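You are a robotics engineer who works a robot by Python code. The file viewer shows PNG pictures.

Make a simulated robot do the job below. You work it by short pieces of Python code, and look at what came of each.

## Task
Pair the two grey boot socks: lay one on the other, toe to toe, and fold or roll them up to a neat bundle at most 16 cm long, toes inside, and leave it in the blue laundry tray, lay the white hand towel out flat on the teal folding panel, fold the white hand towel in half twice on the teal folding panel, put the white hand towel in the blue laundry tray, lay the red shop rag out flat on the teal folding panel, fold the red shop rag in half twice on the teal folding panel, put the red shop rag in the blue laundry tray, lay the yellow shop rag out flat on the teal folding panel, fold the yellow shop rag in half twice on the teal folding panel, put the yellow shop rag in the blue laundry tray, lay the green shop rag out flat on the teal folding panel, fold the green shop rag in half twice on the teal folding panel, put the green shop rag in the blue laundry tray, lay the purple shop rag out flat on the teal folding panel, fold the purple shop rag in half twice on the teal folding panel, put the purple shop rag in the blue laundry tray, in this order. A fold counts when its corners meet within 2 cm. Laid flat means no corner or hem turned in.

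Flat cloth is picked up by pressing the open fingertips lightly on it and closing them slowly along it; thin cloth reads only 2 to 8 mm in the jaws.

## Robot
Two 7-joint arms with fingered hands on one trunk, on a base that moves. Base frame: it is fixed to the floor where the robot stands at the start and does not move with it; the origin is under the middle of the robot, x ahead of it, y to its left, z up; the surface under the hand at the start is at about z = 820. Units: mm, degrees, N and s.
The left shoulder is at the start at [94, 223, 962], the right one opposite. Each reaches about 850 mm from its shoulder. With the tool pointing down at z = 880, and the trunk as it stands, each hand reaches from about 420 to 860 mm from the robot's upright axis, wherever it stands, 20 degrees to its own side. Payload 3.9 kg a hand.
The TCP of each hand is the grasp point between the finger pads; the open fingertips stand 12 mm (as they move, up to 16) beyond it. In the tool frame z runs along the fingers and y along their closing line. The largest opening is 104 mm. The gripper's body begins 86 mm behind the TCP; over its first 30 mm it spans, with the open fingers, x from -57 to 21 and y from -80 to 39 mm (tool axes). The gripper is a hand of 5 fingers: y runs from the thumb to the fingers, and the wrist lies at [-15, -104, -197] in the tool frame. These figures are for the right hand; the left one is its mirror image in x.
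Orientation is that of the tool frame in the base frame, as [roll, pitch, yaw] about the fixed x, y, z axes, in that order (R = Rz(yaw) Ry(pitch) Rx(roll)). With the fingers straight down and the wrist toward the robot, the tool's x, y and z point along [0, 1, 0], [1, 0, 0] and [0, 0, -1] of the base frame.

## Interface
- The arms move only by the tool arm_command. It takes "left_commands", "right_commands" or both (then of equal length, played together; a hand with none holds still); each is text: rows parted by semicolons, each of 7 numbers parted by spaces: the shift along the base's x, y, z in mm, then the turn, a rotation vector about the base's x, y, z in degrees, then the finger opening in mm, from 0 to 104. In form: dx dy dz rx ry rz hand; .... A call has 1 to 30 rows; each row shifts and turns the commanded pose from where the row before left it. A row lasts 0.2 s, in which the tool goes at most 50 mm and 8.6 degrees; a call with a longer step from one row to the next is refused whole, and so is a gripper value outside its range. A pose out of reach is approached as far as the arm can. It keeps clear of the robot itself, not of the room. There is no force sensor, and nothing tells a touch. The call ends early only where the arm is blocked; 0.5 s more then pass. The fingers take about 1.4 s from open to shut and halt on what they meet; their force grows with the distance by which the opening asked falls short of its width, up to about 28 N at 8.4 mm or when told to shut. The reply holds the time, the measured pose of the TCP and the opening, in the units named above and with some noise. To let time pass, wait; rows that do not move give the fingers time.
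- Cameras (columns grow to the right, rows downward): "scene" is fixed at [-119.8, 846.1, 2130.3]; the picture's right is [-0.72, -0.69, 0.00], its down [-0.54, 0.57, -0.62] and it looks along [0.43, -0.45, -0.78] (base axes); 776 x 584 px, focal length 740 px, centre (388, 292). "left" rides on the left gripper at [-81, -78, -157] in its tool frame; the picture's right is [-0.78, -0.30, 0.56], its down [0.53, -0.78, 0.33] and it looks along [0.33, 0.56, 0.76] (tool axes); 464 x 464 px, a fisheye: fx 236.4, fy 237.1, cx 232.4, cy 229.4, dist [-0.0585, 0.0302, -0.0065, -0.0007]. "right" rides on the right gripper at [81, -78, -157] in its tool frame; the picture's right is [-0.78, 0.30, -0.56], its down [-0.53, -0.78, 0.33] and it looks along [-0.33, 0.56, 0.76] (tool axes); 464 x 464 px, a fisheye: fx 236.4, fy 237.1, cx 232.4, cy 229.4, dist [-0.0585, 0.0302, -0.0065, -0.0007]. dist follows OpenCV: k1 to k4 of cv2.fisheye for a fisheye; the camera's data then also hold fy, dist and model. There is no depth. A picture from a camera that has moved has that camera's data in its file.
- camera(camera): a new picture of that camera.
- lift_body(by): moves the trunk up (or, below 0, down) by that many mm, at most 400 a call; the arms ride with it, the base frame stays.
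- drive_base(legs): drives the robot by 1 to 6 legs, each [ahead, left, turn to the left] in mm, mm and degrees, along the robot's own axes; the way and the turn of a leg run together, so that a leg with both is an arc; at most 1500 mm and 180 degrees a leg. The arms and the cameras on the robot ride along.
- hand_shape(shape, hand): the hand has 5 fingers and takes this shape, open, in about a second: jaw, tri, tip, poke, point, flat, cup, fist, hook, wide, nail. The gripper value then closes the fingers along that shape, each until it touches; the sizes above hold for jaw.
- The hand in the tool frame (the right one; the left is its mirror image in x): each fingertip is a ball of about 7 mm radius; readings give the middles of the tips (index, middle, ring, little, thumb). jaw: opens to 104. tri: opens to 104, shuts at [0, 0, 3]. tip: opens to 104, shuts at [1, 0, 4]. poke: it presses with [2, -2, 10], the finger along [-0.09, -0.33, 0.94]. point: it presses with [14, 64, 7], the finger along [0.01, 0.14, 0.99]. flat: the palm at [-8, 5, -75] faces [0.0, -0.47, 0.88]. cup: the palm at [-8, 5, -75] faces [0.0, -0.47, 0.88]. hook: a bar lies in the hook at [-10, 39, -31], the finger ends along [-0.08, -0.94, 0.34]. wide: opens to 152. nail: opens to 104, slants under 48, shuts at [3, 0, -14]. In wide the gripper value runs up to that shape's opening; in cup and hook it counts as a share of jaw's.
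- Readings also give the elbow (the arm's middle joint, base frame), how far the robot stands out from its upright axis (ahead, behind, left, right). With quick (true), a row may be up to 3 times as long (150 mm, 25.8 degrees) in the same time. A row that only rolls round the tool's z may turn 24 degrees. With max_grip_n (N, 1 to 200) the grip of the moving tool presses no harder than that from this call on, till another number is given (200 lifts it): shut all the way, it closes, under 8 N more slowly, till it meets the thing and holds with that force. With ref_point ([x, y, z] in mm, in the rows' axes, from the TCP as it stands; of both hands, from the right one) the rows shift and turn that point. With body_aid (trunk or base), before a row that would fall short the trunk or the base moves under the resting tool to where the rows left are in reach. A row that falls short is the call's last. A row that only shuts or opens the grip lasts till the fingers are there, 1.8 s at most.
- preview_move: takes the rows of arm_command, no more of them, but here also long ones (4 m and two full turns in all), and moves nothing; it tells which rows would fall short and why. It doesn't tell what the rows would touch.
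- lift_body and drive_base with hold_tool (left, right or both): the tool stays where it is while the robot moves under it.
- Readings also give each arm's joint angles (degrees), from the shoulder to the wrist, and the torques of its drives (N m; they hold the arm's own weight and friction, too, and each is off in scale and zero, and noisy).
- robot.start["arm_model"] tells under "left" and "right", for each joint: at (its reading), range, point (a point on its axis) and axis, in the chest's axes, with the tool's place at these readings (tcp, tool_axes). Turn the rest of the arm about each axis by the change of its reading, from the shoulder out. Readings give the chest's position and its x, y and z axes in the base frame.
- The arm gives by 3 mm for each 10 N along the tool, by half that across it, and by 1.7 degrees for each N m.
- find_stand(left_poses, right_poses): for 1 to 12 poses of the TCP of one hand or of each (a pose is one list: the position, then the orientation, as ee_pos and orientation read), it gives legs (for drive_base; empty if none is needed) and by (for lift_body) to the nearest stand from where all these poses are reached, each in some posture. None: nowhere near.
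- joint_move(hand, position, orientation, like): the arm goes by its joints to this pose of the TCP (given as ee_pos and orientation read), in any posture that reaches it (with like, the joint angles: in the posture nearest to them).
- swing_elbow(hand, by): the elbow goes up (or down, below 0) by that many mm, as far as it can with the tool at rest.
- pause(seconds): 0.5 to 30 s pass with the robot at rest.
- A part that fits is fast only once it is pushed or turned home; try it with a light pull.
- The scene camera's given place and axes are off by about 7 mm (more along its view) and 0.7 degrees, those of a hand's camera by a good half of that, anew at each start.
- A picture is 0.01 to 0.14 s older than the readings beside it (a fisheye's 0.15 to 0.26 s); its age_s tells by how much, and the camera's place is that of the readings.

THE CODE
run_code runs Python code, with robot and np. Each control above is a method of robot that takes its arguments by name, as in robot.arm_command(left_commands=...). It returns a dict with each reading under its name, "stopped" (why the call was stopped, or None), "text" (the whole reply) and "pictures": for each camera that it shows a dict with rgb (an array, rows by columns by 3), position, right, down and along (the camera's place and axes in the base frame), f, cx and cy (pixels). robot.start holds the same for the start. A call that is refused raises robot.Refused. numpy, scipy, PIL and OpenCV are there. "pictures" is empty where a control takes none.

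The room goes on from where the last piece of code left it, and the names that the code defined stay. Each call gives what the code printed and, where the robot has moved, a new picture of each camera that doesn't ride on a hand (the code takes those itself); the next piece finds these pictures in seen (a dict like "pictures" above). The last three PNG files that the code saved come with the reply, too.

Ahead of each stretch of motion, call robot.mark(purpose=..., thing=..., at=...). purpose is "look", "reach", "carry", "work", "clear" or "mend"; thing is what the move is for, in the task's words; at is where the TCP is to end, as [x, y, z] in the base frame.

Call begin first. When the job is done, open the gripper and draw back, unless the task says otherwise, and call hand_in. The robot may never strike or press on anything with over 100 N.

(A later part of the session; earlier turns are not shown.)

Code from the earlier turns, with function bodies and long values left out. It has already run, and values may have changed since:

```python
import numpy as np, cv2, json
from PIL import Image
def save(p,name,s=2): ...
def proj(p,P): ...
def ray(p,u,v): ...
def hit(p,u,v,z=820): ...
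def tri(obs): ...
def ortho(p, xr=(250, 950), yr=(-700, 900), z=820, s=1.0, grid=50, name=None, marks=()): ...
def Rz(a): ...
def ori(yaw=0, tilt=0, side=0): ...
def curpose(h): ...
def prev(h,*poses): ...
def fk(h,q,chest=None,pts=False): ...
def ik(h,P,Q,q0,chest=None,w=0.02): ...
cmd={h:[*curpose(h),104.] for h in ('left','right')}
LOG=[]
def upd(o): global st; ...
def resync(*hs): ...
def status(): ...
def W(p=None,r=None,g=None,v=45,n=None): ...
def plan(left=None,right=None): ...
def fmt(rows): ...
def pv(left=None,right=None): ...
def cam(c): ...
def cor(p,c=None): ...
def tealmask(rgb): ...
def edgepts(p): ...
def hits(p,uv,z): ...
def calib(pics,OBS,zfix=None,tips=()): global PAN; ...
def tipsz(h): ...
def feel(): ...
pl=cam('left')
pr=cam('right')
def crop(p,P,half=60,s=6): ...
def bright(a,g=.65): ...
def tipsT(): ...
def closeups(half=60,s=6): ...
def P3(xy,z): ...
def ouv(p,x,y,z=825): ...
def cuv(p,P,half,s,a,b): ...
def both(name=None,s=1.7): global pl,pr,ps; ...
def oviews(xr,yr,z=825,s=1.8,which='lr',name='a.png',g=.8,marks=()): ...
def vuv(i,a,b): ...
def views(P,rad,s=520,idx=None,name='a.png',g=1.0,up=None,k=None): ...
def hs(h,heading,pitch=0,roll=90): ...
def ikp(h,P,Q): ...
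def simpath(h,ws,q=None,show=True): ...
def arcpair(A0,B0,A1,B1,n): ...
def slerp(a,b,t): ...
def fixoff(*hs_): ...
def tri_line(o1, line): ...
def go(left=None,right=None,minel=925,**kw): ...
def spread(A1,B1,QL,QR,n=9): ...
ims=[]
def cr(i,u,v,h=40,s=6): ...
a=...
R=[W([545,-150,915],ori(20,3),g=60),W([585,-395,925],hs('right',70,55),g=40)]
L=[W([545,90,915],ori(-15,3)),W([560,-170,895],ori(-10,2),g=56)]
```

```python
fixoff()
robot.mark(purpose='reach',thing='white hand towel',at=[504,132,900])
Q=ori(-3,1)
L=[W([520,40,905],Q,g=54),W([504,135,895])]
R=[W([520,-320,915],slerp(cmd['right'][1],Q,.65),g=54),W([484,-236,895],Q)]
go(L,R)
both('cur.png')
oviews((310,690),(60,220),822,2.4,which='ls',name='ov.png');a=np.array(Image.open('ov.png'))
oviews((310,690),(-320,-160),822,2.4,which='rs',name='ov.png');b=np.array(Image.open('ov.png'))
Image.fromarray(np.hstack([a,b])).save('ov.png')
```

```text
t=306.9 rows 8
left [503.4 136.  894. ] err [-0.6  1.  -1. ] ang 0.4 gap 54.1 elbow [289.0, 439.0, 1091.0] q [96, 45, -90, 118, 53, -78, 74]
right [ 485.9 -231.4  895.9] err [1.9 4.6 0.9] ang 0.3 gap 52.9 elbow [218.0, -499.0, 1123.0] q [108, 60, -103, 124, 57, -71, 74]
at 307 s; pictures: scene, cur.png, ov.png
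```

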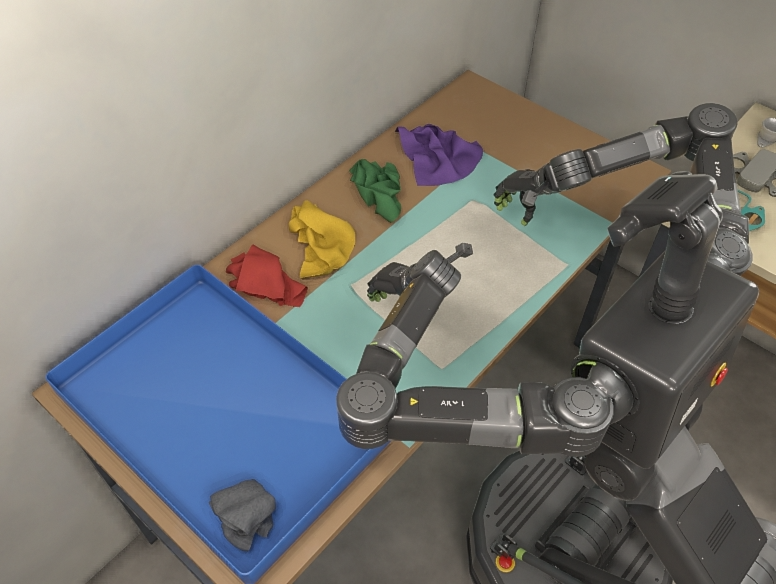

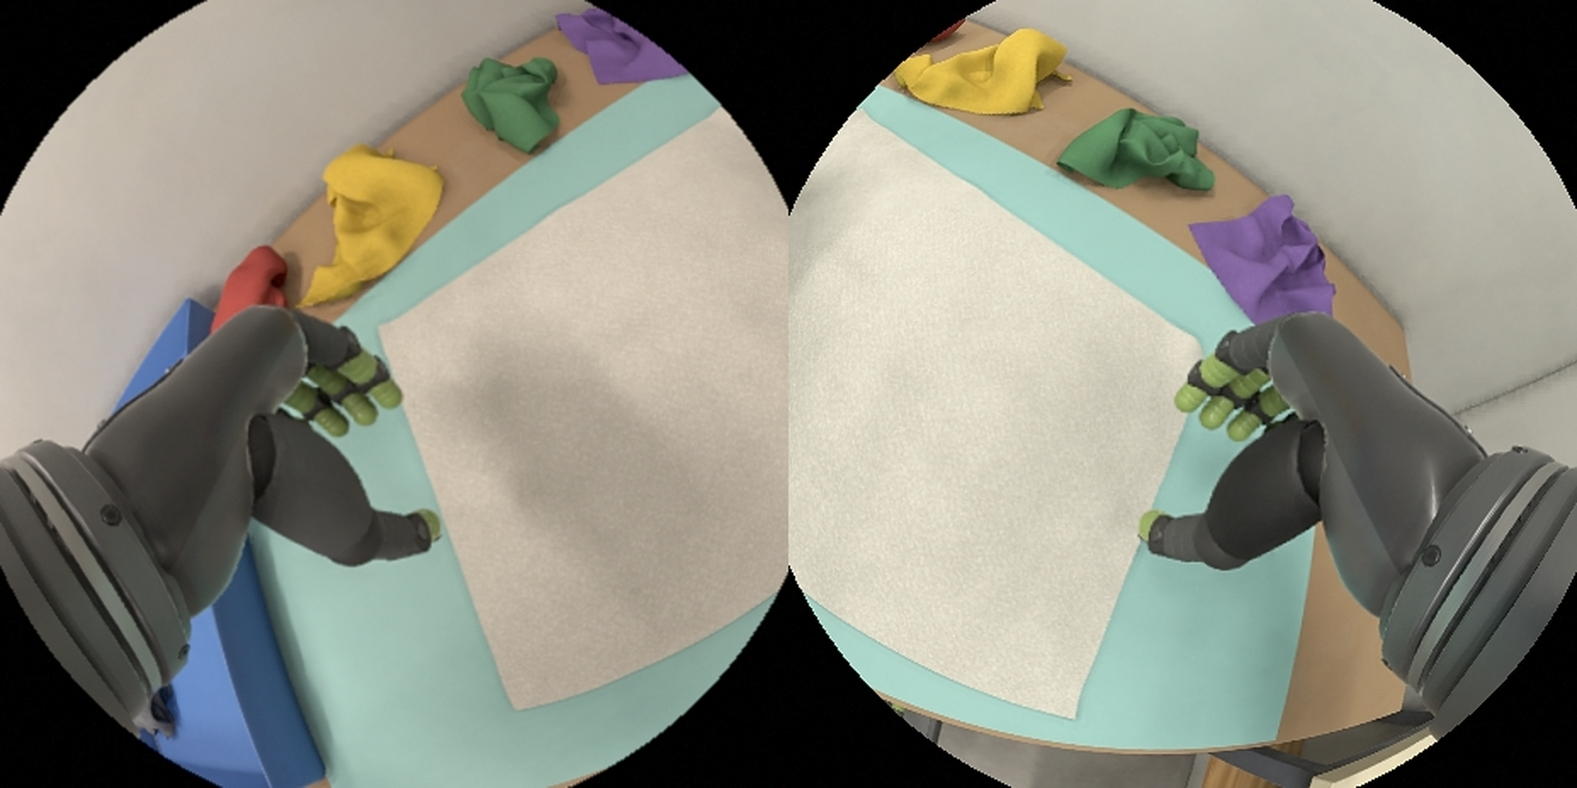

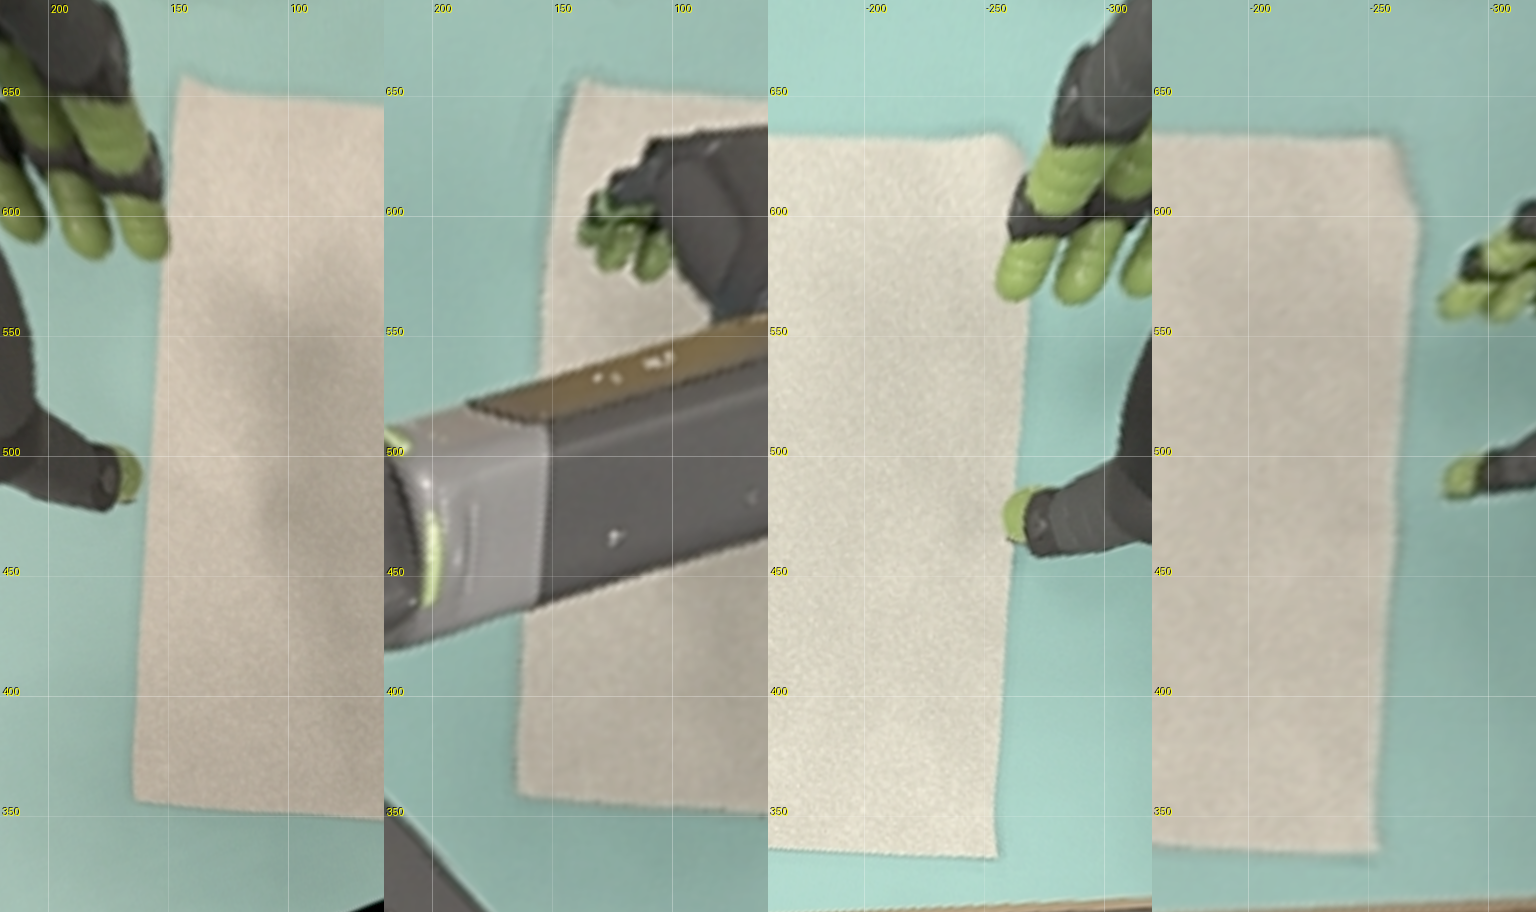

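```python
fixoff()
robot.mark(purpose='reach',thing='white hand towel',at=[503,128,831.5])
L=[W([503,128,850]),W([503,128,838],v=12)]
R=[W([483.5,-234,850]),W([483.5,-234,838],v=12)]
go(L,R,quiet=True);feel();fixoff()
L=[W([503,128,831.3],v=7),W(n=1),W(g=0,n=7),W(n=2)]
R=[W([483.5,-234,831.3],v=7),W(n=1),W(g=0,n=7),W(n=2)]
go(L,R,max_grip_n=10);feel()
both('cur.png')
oviews((310,690),(-320,220),822,1.2,which='lrs',name='ov.png')
```

```text
left cmdz 838.0 z 839.5 tips [829.6 829.5 832.4 845.6 828.3] gap 54.1 tq [13.88, 1.07, 6.66, 1.22, -0.79, 0.36, 0.01]
right cmdz 838.0 z 839.9 tips [829.4 829.5 834.3 844.5 829.3] gap 52.9 tq [9.97, 0.25, 7.3, 0.29, -0.85, 0.09, 0.0]
t=311.6 rows 12
left [502.  128.  831.5] err [-1.   0.   0.2] ang 0.4 gap 11.9 elbow [294.0, 434.0, 1060.0] q [90, 43, -94, 117, 44, -74, 79]
right [ 485.  -234.9  833.9] err [ 1.5 -0.9  2.6] ang 0.2 gap 14.1 elbow [223.0, -497.0, 1094.0] q [100, 60, -106, 123, 46, -66, 79]
left cmdz 831.3 z 831.5 tips [821.8 821.6 824.6 836.6 824.8] gap 11.9 tq [13.27, 0.71, 6.54, 0.75, -0.69, 0.2, -0.02]
right cmdz 831.3 z 833.9 tips [824.5 824.1 827.5 838.8 826.5] gap 14.1 tq [9.05, 0.97, 6.14, 0.46, -0.26, -0.1, -0.09]
at 312 s; pictures: scene, cur.png, ov.png
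```

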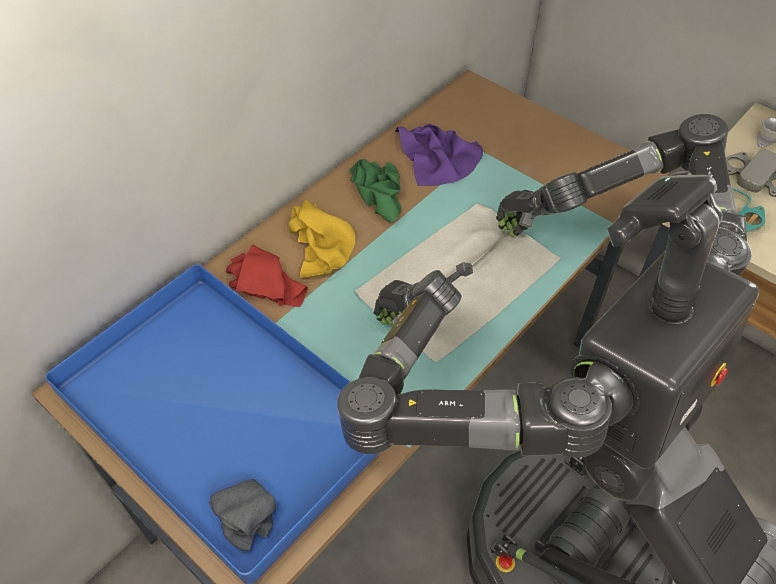

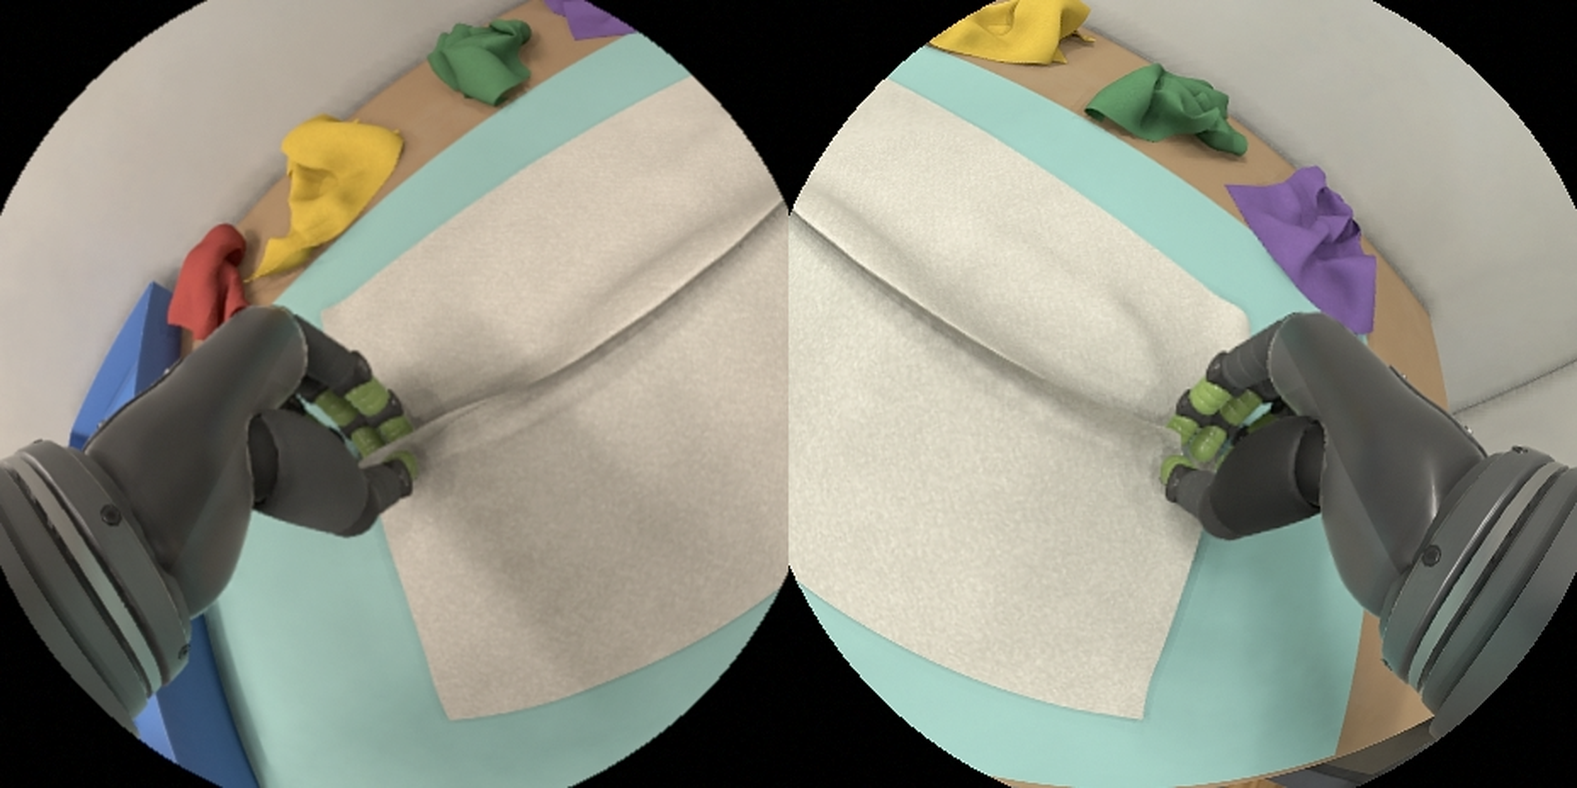

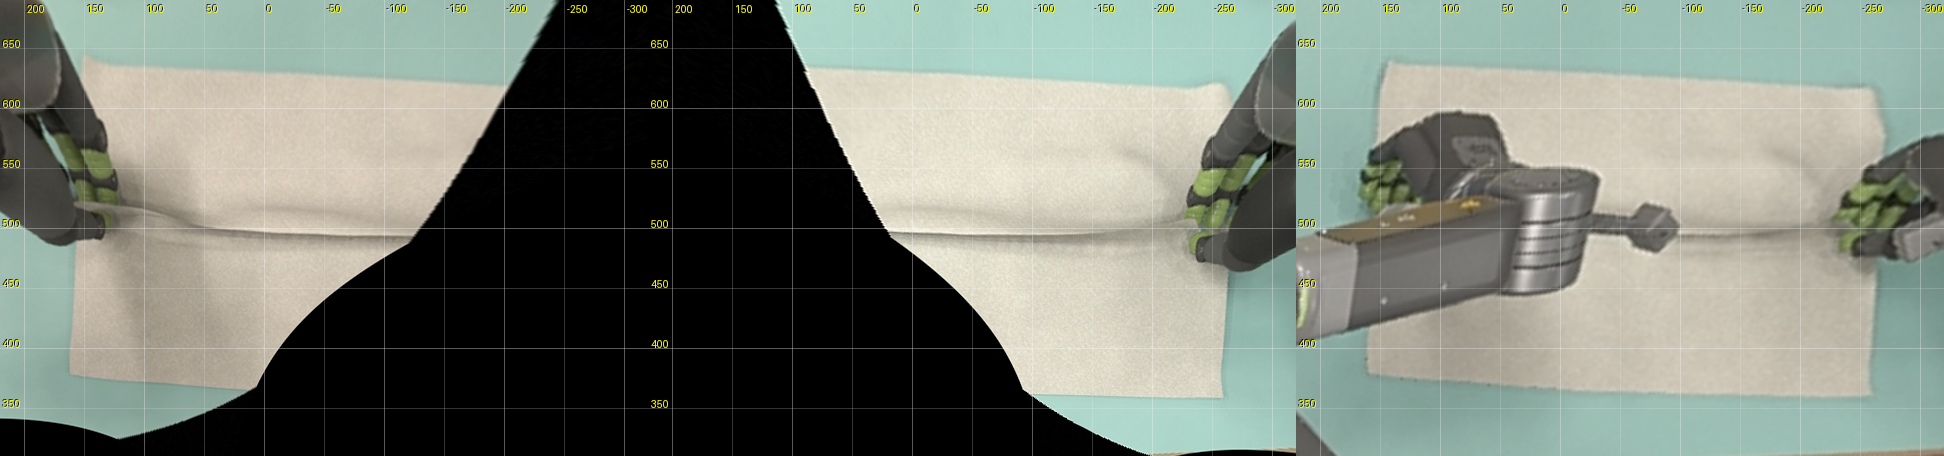

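```python
def pinchview(name='p.png',h=50,s=7):
    Image.fromarray(np.hstack([bright(crop(pl,curpose('left')[0],h,s),.8),bright(crop(pr,curpose('right')[0],h,s),.8)])).save(name)
pinchview();tipsT()
```

```text
[[-6.7, 10.1, 3.0], [10.6, 9.8, 3.1], [27.5, 7.3, 0.0], [41.7, 9.7, -12.0], [-0.9, -5.8, -0.4]] [[5.7, 11.4, 2.6], [-11.6, 13.0, 3.1], [-26.9, 10.3, -0.3], [-42.8, 11.9, -11.6], [-0.1, -7.3, 0.2]]
at 312 s; pictures: p.png
```

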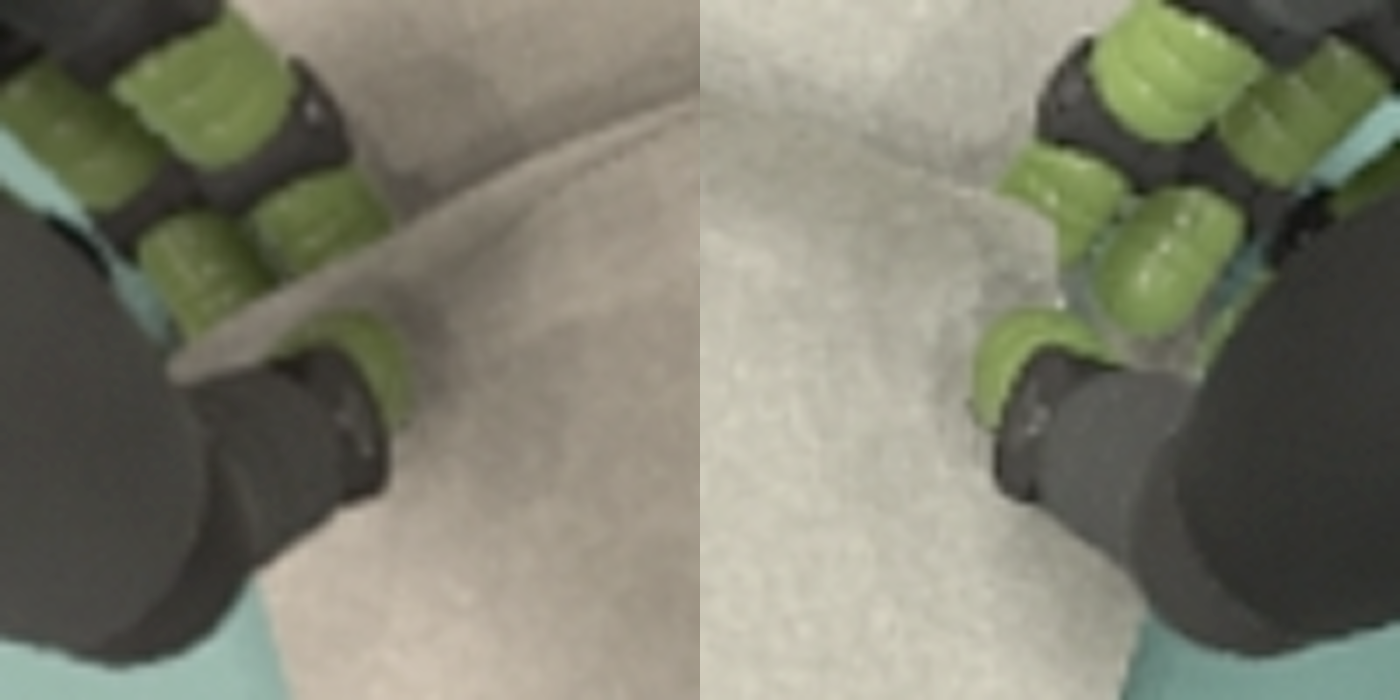

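```python
robot.mark(purpose='work',thing='white hand towel',at=[495,129,880])
L=[W([503,128.5,842],v=10),W([495,129,880],v=20)]
R=[W([483.5,-234.5,842],v=10),W([476,-235,880],v=20)]
go(L,R)
both('cur.png');pinchview()
```

```text
t=313.0 rows 4
left [495.5 128.4 880.2] err [ 0.5 -0.6  0.2] ang 0.4 gap 8.6 elbow [292.0, 439.0, 1085.0] q [96, 44, -92, 120, 51, -78, 78]
right [ 475.9 -235.5  880.6] err [-0.1 -0.5  0.6] ang 0.2 gap 14.1 elbow [212.0, -501.0, 1116.0] q [106, 62, -104, 126, 54, -70, 75]
at 313 s; pictures: scene, cur.png, p.png
```

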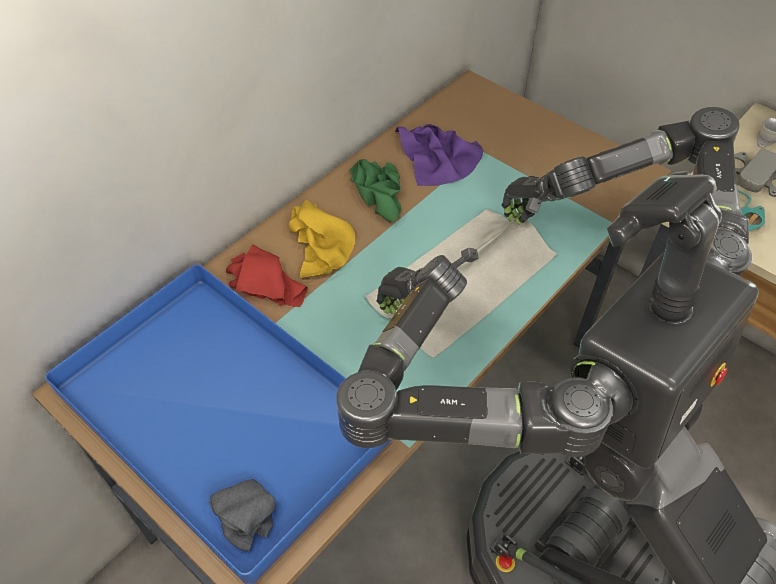

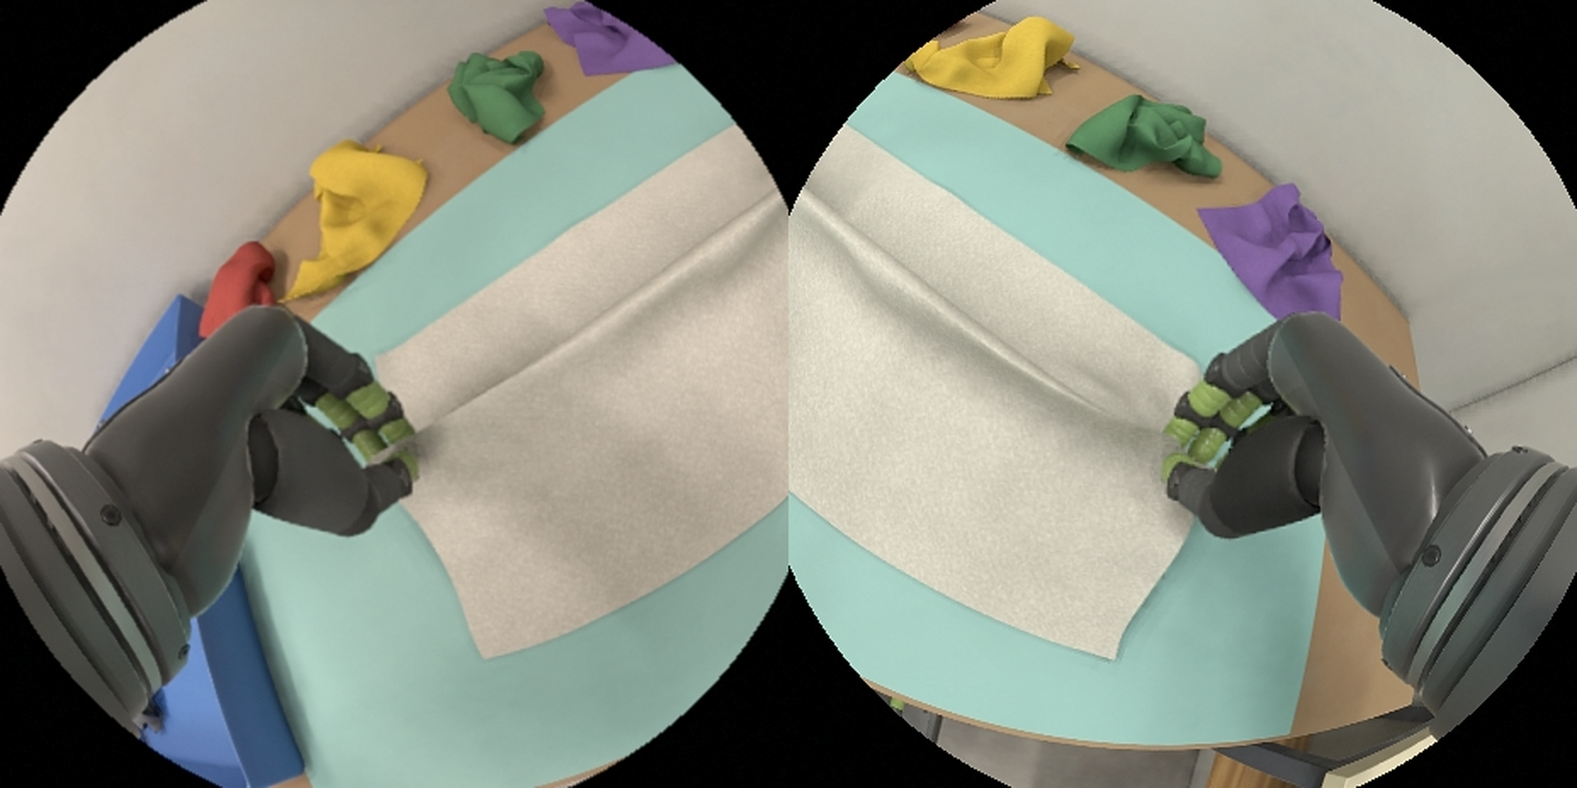

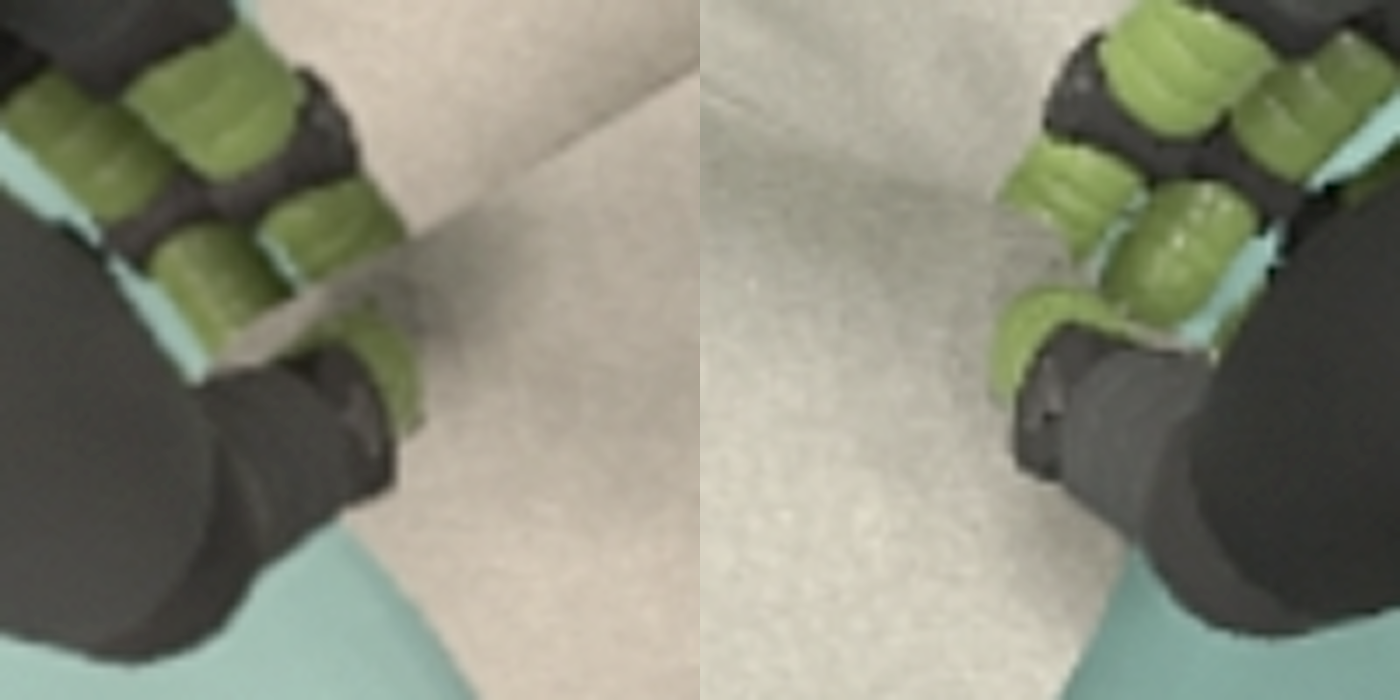

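```python
robot.mark(purpose='work',thing='white hand towel',at=[450,132,980])
L=[W([480,130,930],v=30),W([455,132,968],v=25),W([450,132,980],v=15)]
R=[W([461,-236,930],v=30),W([436,-236,968],v=25),W([431,-236,980],v=15)]
go(L,R)
both('cur.png');views([440,-50,900],260,s=520,name='v.png')
```

```text
t=314.7 rows 5
left [448.9 130.9 977.3] err [-1.1 -1.1 -2.7] ang 0.4 gap 5.9 elbow [278.0, 449.0, 1136.0] q [107, 47, -83, 128, 66, -88, 78]
right [ 434.1 -236.8  979.7] err [ 3.1 -0.8 -0.3] ang 0.2 gap 14.1 elbow [182.0, -509.0, 1146.0] q [119, 66, -96, 132, 71, -81, 71]
at 315 s; pictures: scene, cur.png, v.png
```

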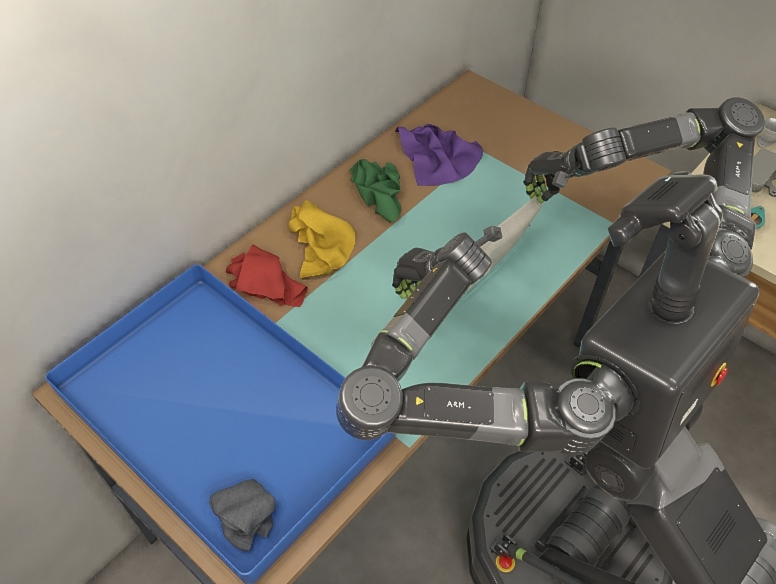

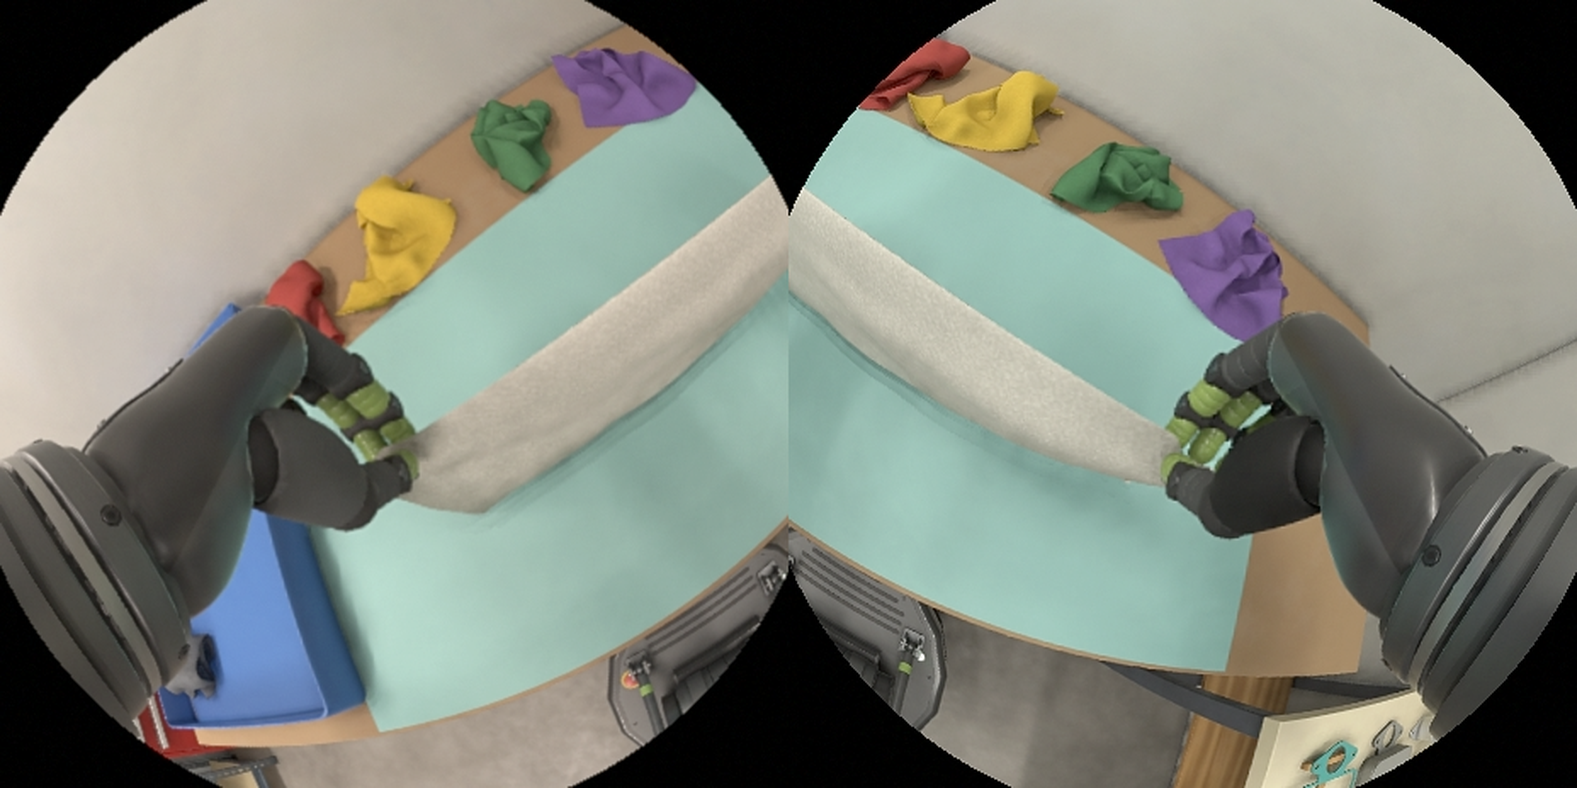

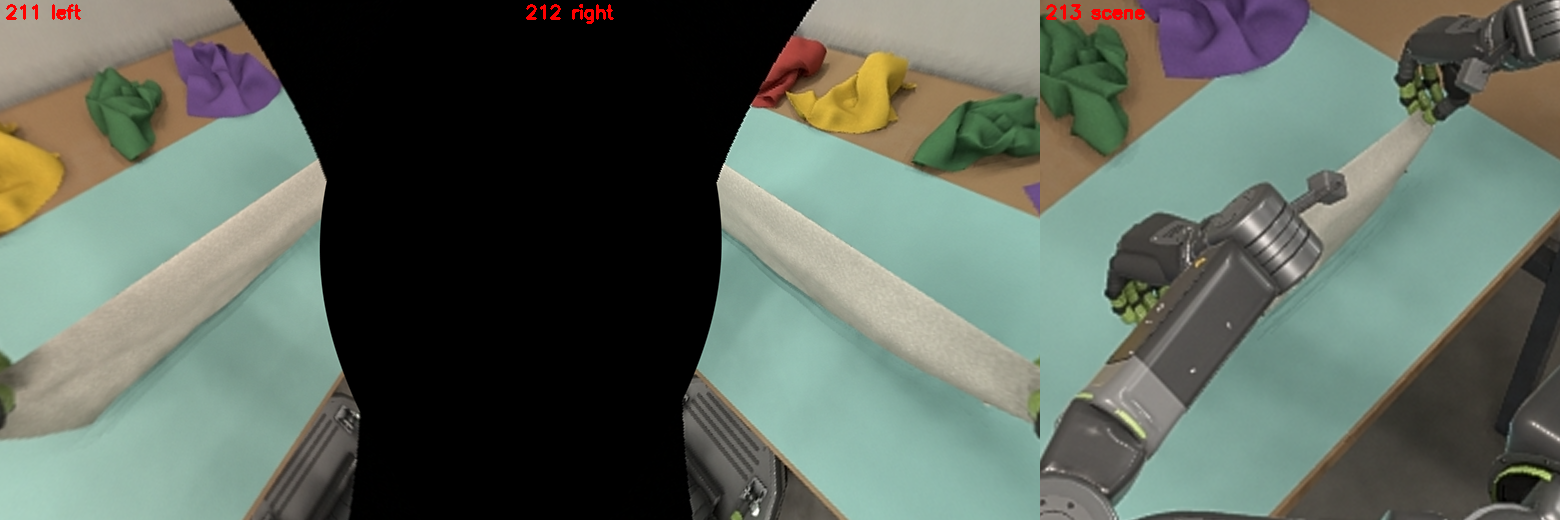

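```python
fixoff()
robot.mark(purpose='work',thing='white hand towel',at=[596,132,846])
prof=[(450,978),(466,961),(500,947),(530,929),(555,903),(578,873),(596,846)]
L=[W(n=2)]+[W([x,131.5,z],v=48) for x,z in prof[1:]]
R=[W(n=2)]+[W([x-12,-236.5,z],v=48) for x,z in prof[1:]]
go(L,R)
both('cur.png')
oviews((400,690),(-320,220),824,1.2,which='lrs',name='ov.png')
```

```text
t=317.7 rows 8
left [598.3 134.7 849.8] err [2.3 3.2 3.8] ang 0.2 gap 3.3 elbow [315.0, 405.0, 1070.0] q [92, 37, -92, 96, 52, -66, 65]
right [ 582.1 -236.5  846.9] err [-1.9  0.   0.9] ang 0.1 gap 14.1 elbow [268.0, -462.0, 1103.0] q [101, 50, -104, 101, 55, -59, 67]
at 318 s; pictures: scene, cur.png, ov.png
```

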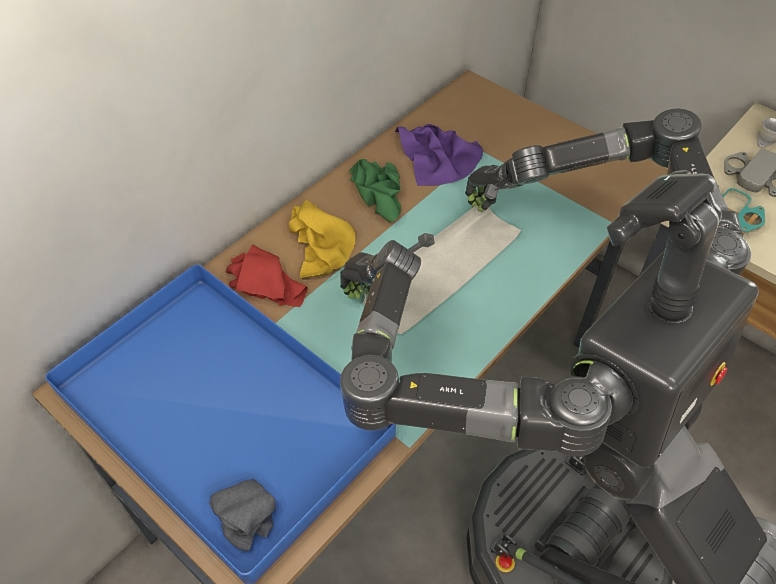

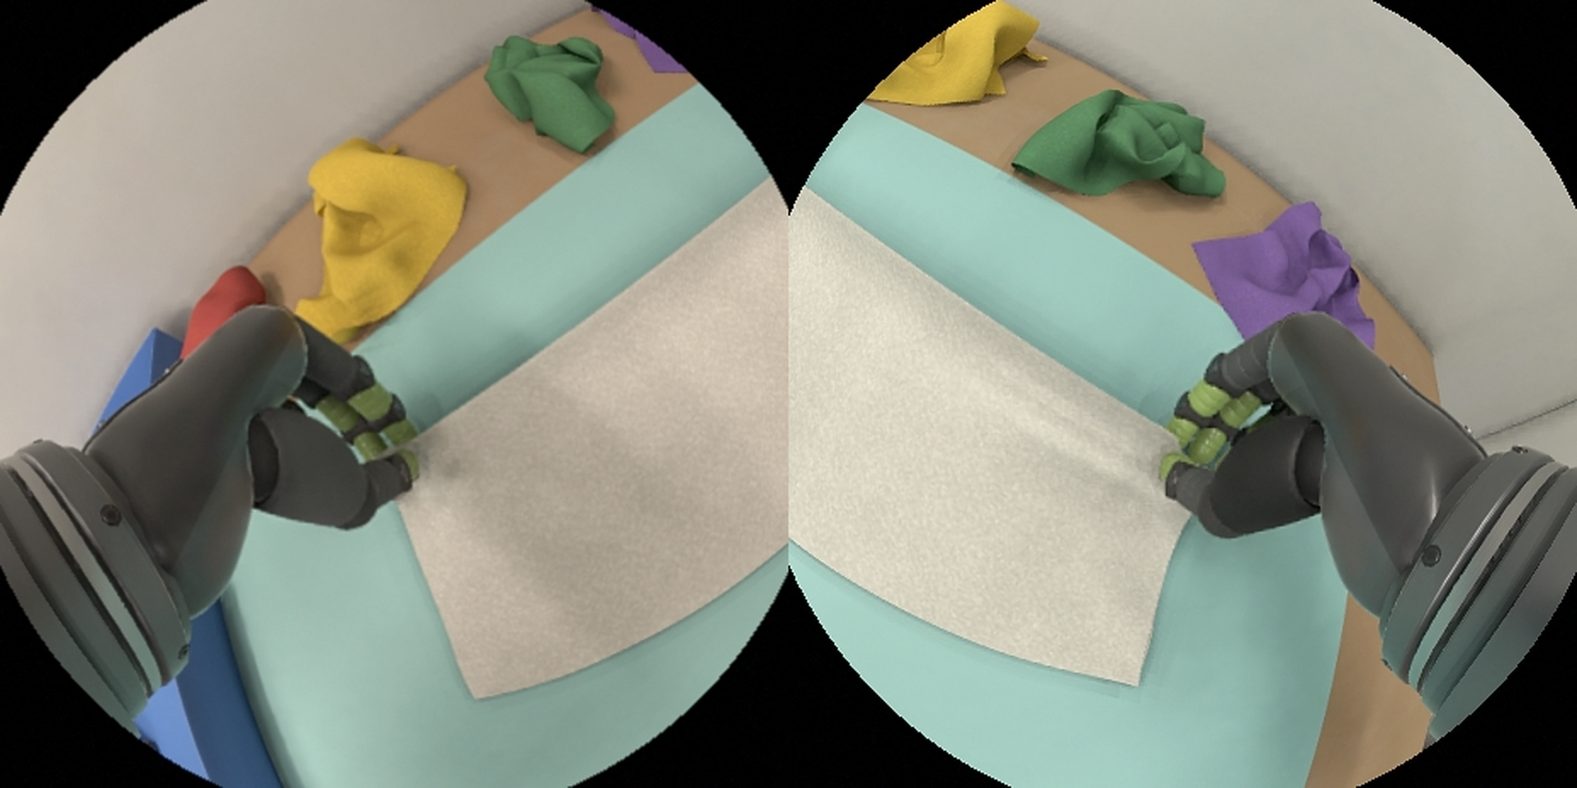

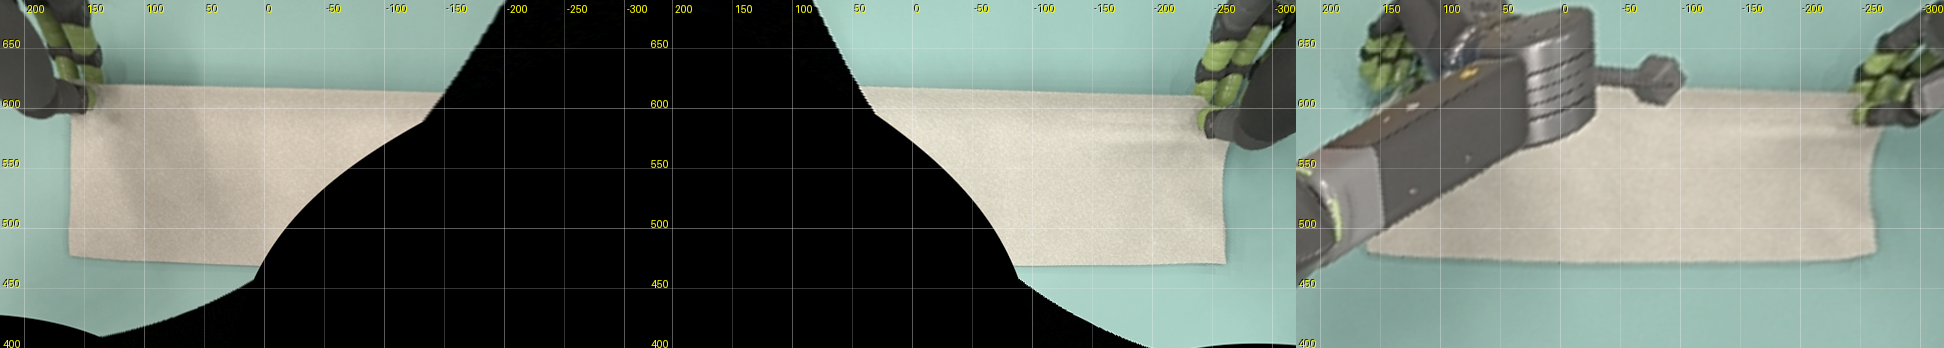

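```python
n=len(LOG)
views([490,-245,828],60,s=480,idx=[n-2,n-1],name='v.png',g=1.0);a=np.array(Image.open('v.png'))
views([490,150,828],60,s=480,idx=[n-3,n-1],name='v.png',g=1.0);b=np.array(Image.open('v.png'))
Image.fromarray(np.vstack([a,b])).save('v.png')
views([500,-50,828],230,s=900,idx=[n-1],name='v2.png',g=1.0,k=1)
```

```text
at 318 s; pictures: v.png, v2.png
```

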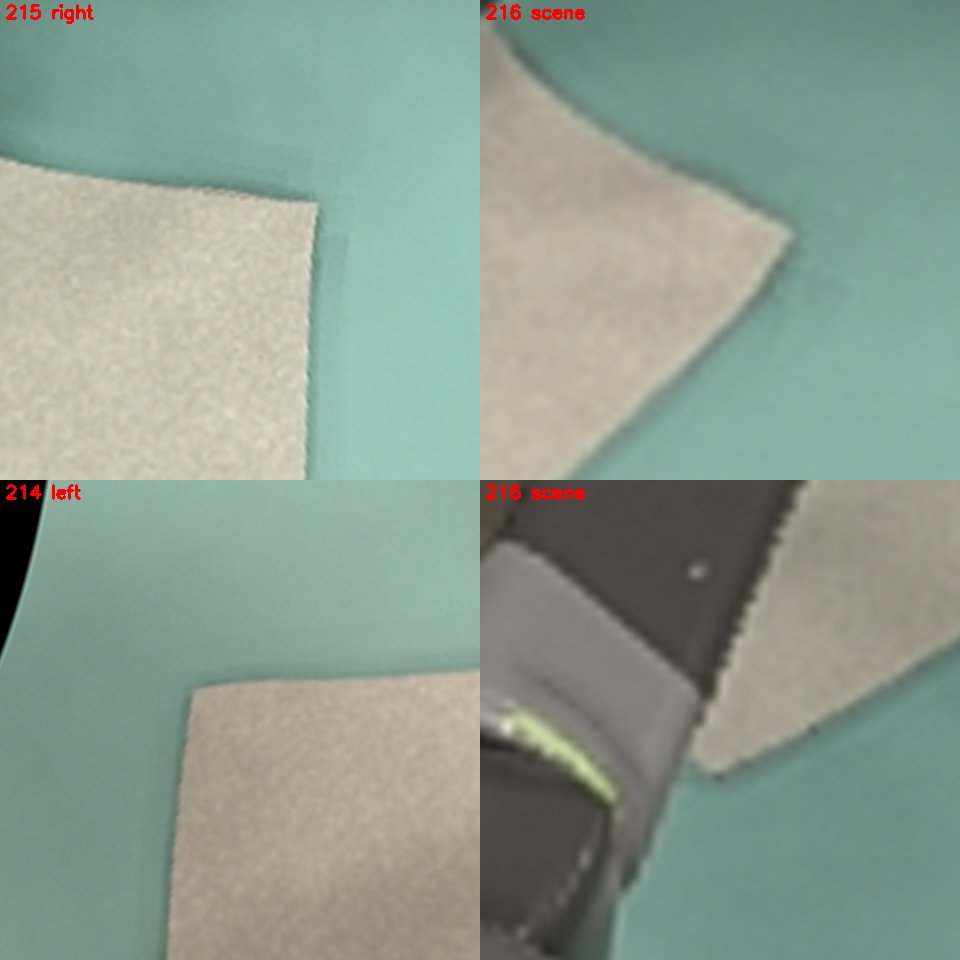

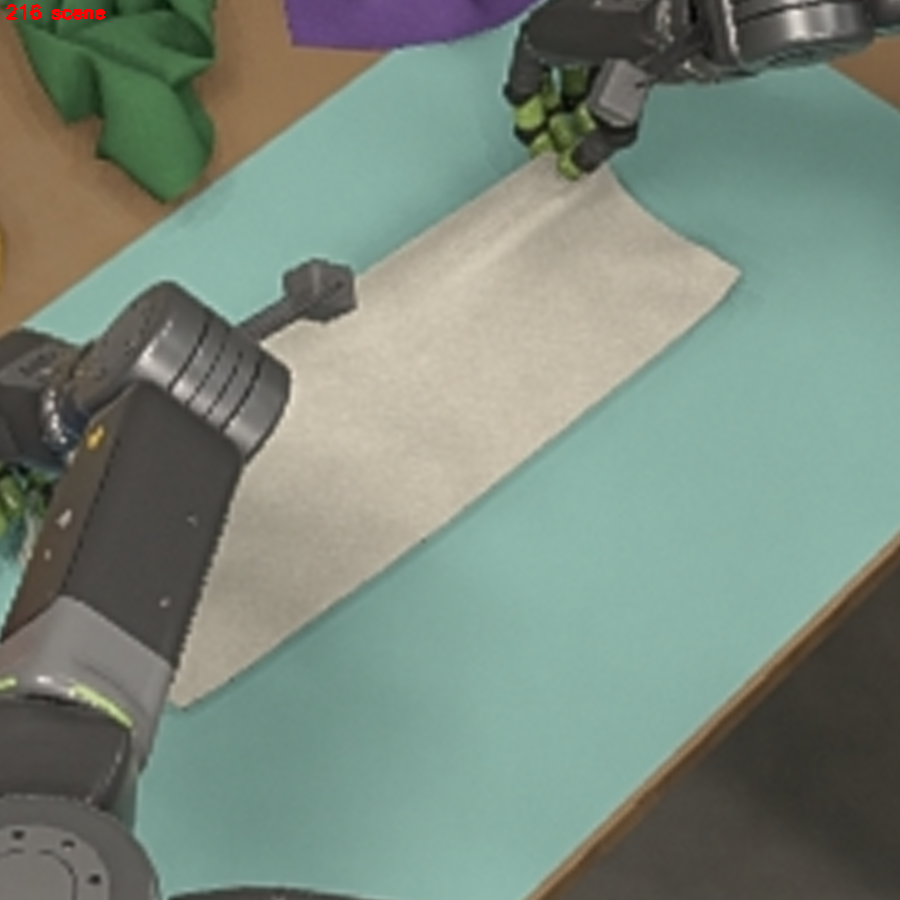

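```python
def ovi(idx,xr,yr,z=822,s=1.5,name='ov.png',g=.85,marks=()):
    Image.fromarray(bright(np.hstack([np.array(ortho(cor(LOG[i]),xr,yr,z=z,s=s,marks=marks)) for i in idx]),g)).save(name)
print([(i,LOG[i]['name']) for i in range(202,217)])
ovi([208,209,210],(340,660),(-320,220),s=1.2)
ovi([215,216],(440,640),(-310,-150),z=824,s=4,name='ov3.png',g=1.3)
```

```text
[(202, 'left'), (203, 'right'), (204, 'scene'), (205, 'left'), (206, 'right'), (207, 'scene'), (208, 'left'), (209, 'right'), (210, 'scene'), (211, 'left'), (212, 'right'), (213, 'scene'), (214, 'left'), (215, 'right'), (216, 'scene')]
at 318 s; pictures: ov.png, ov3.png
```

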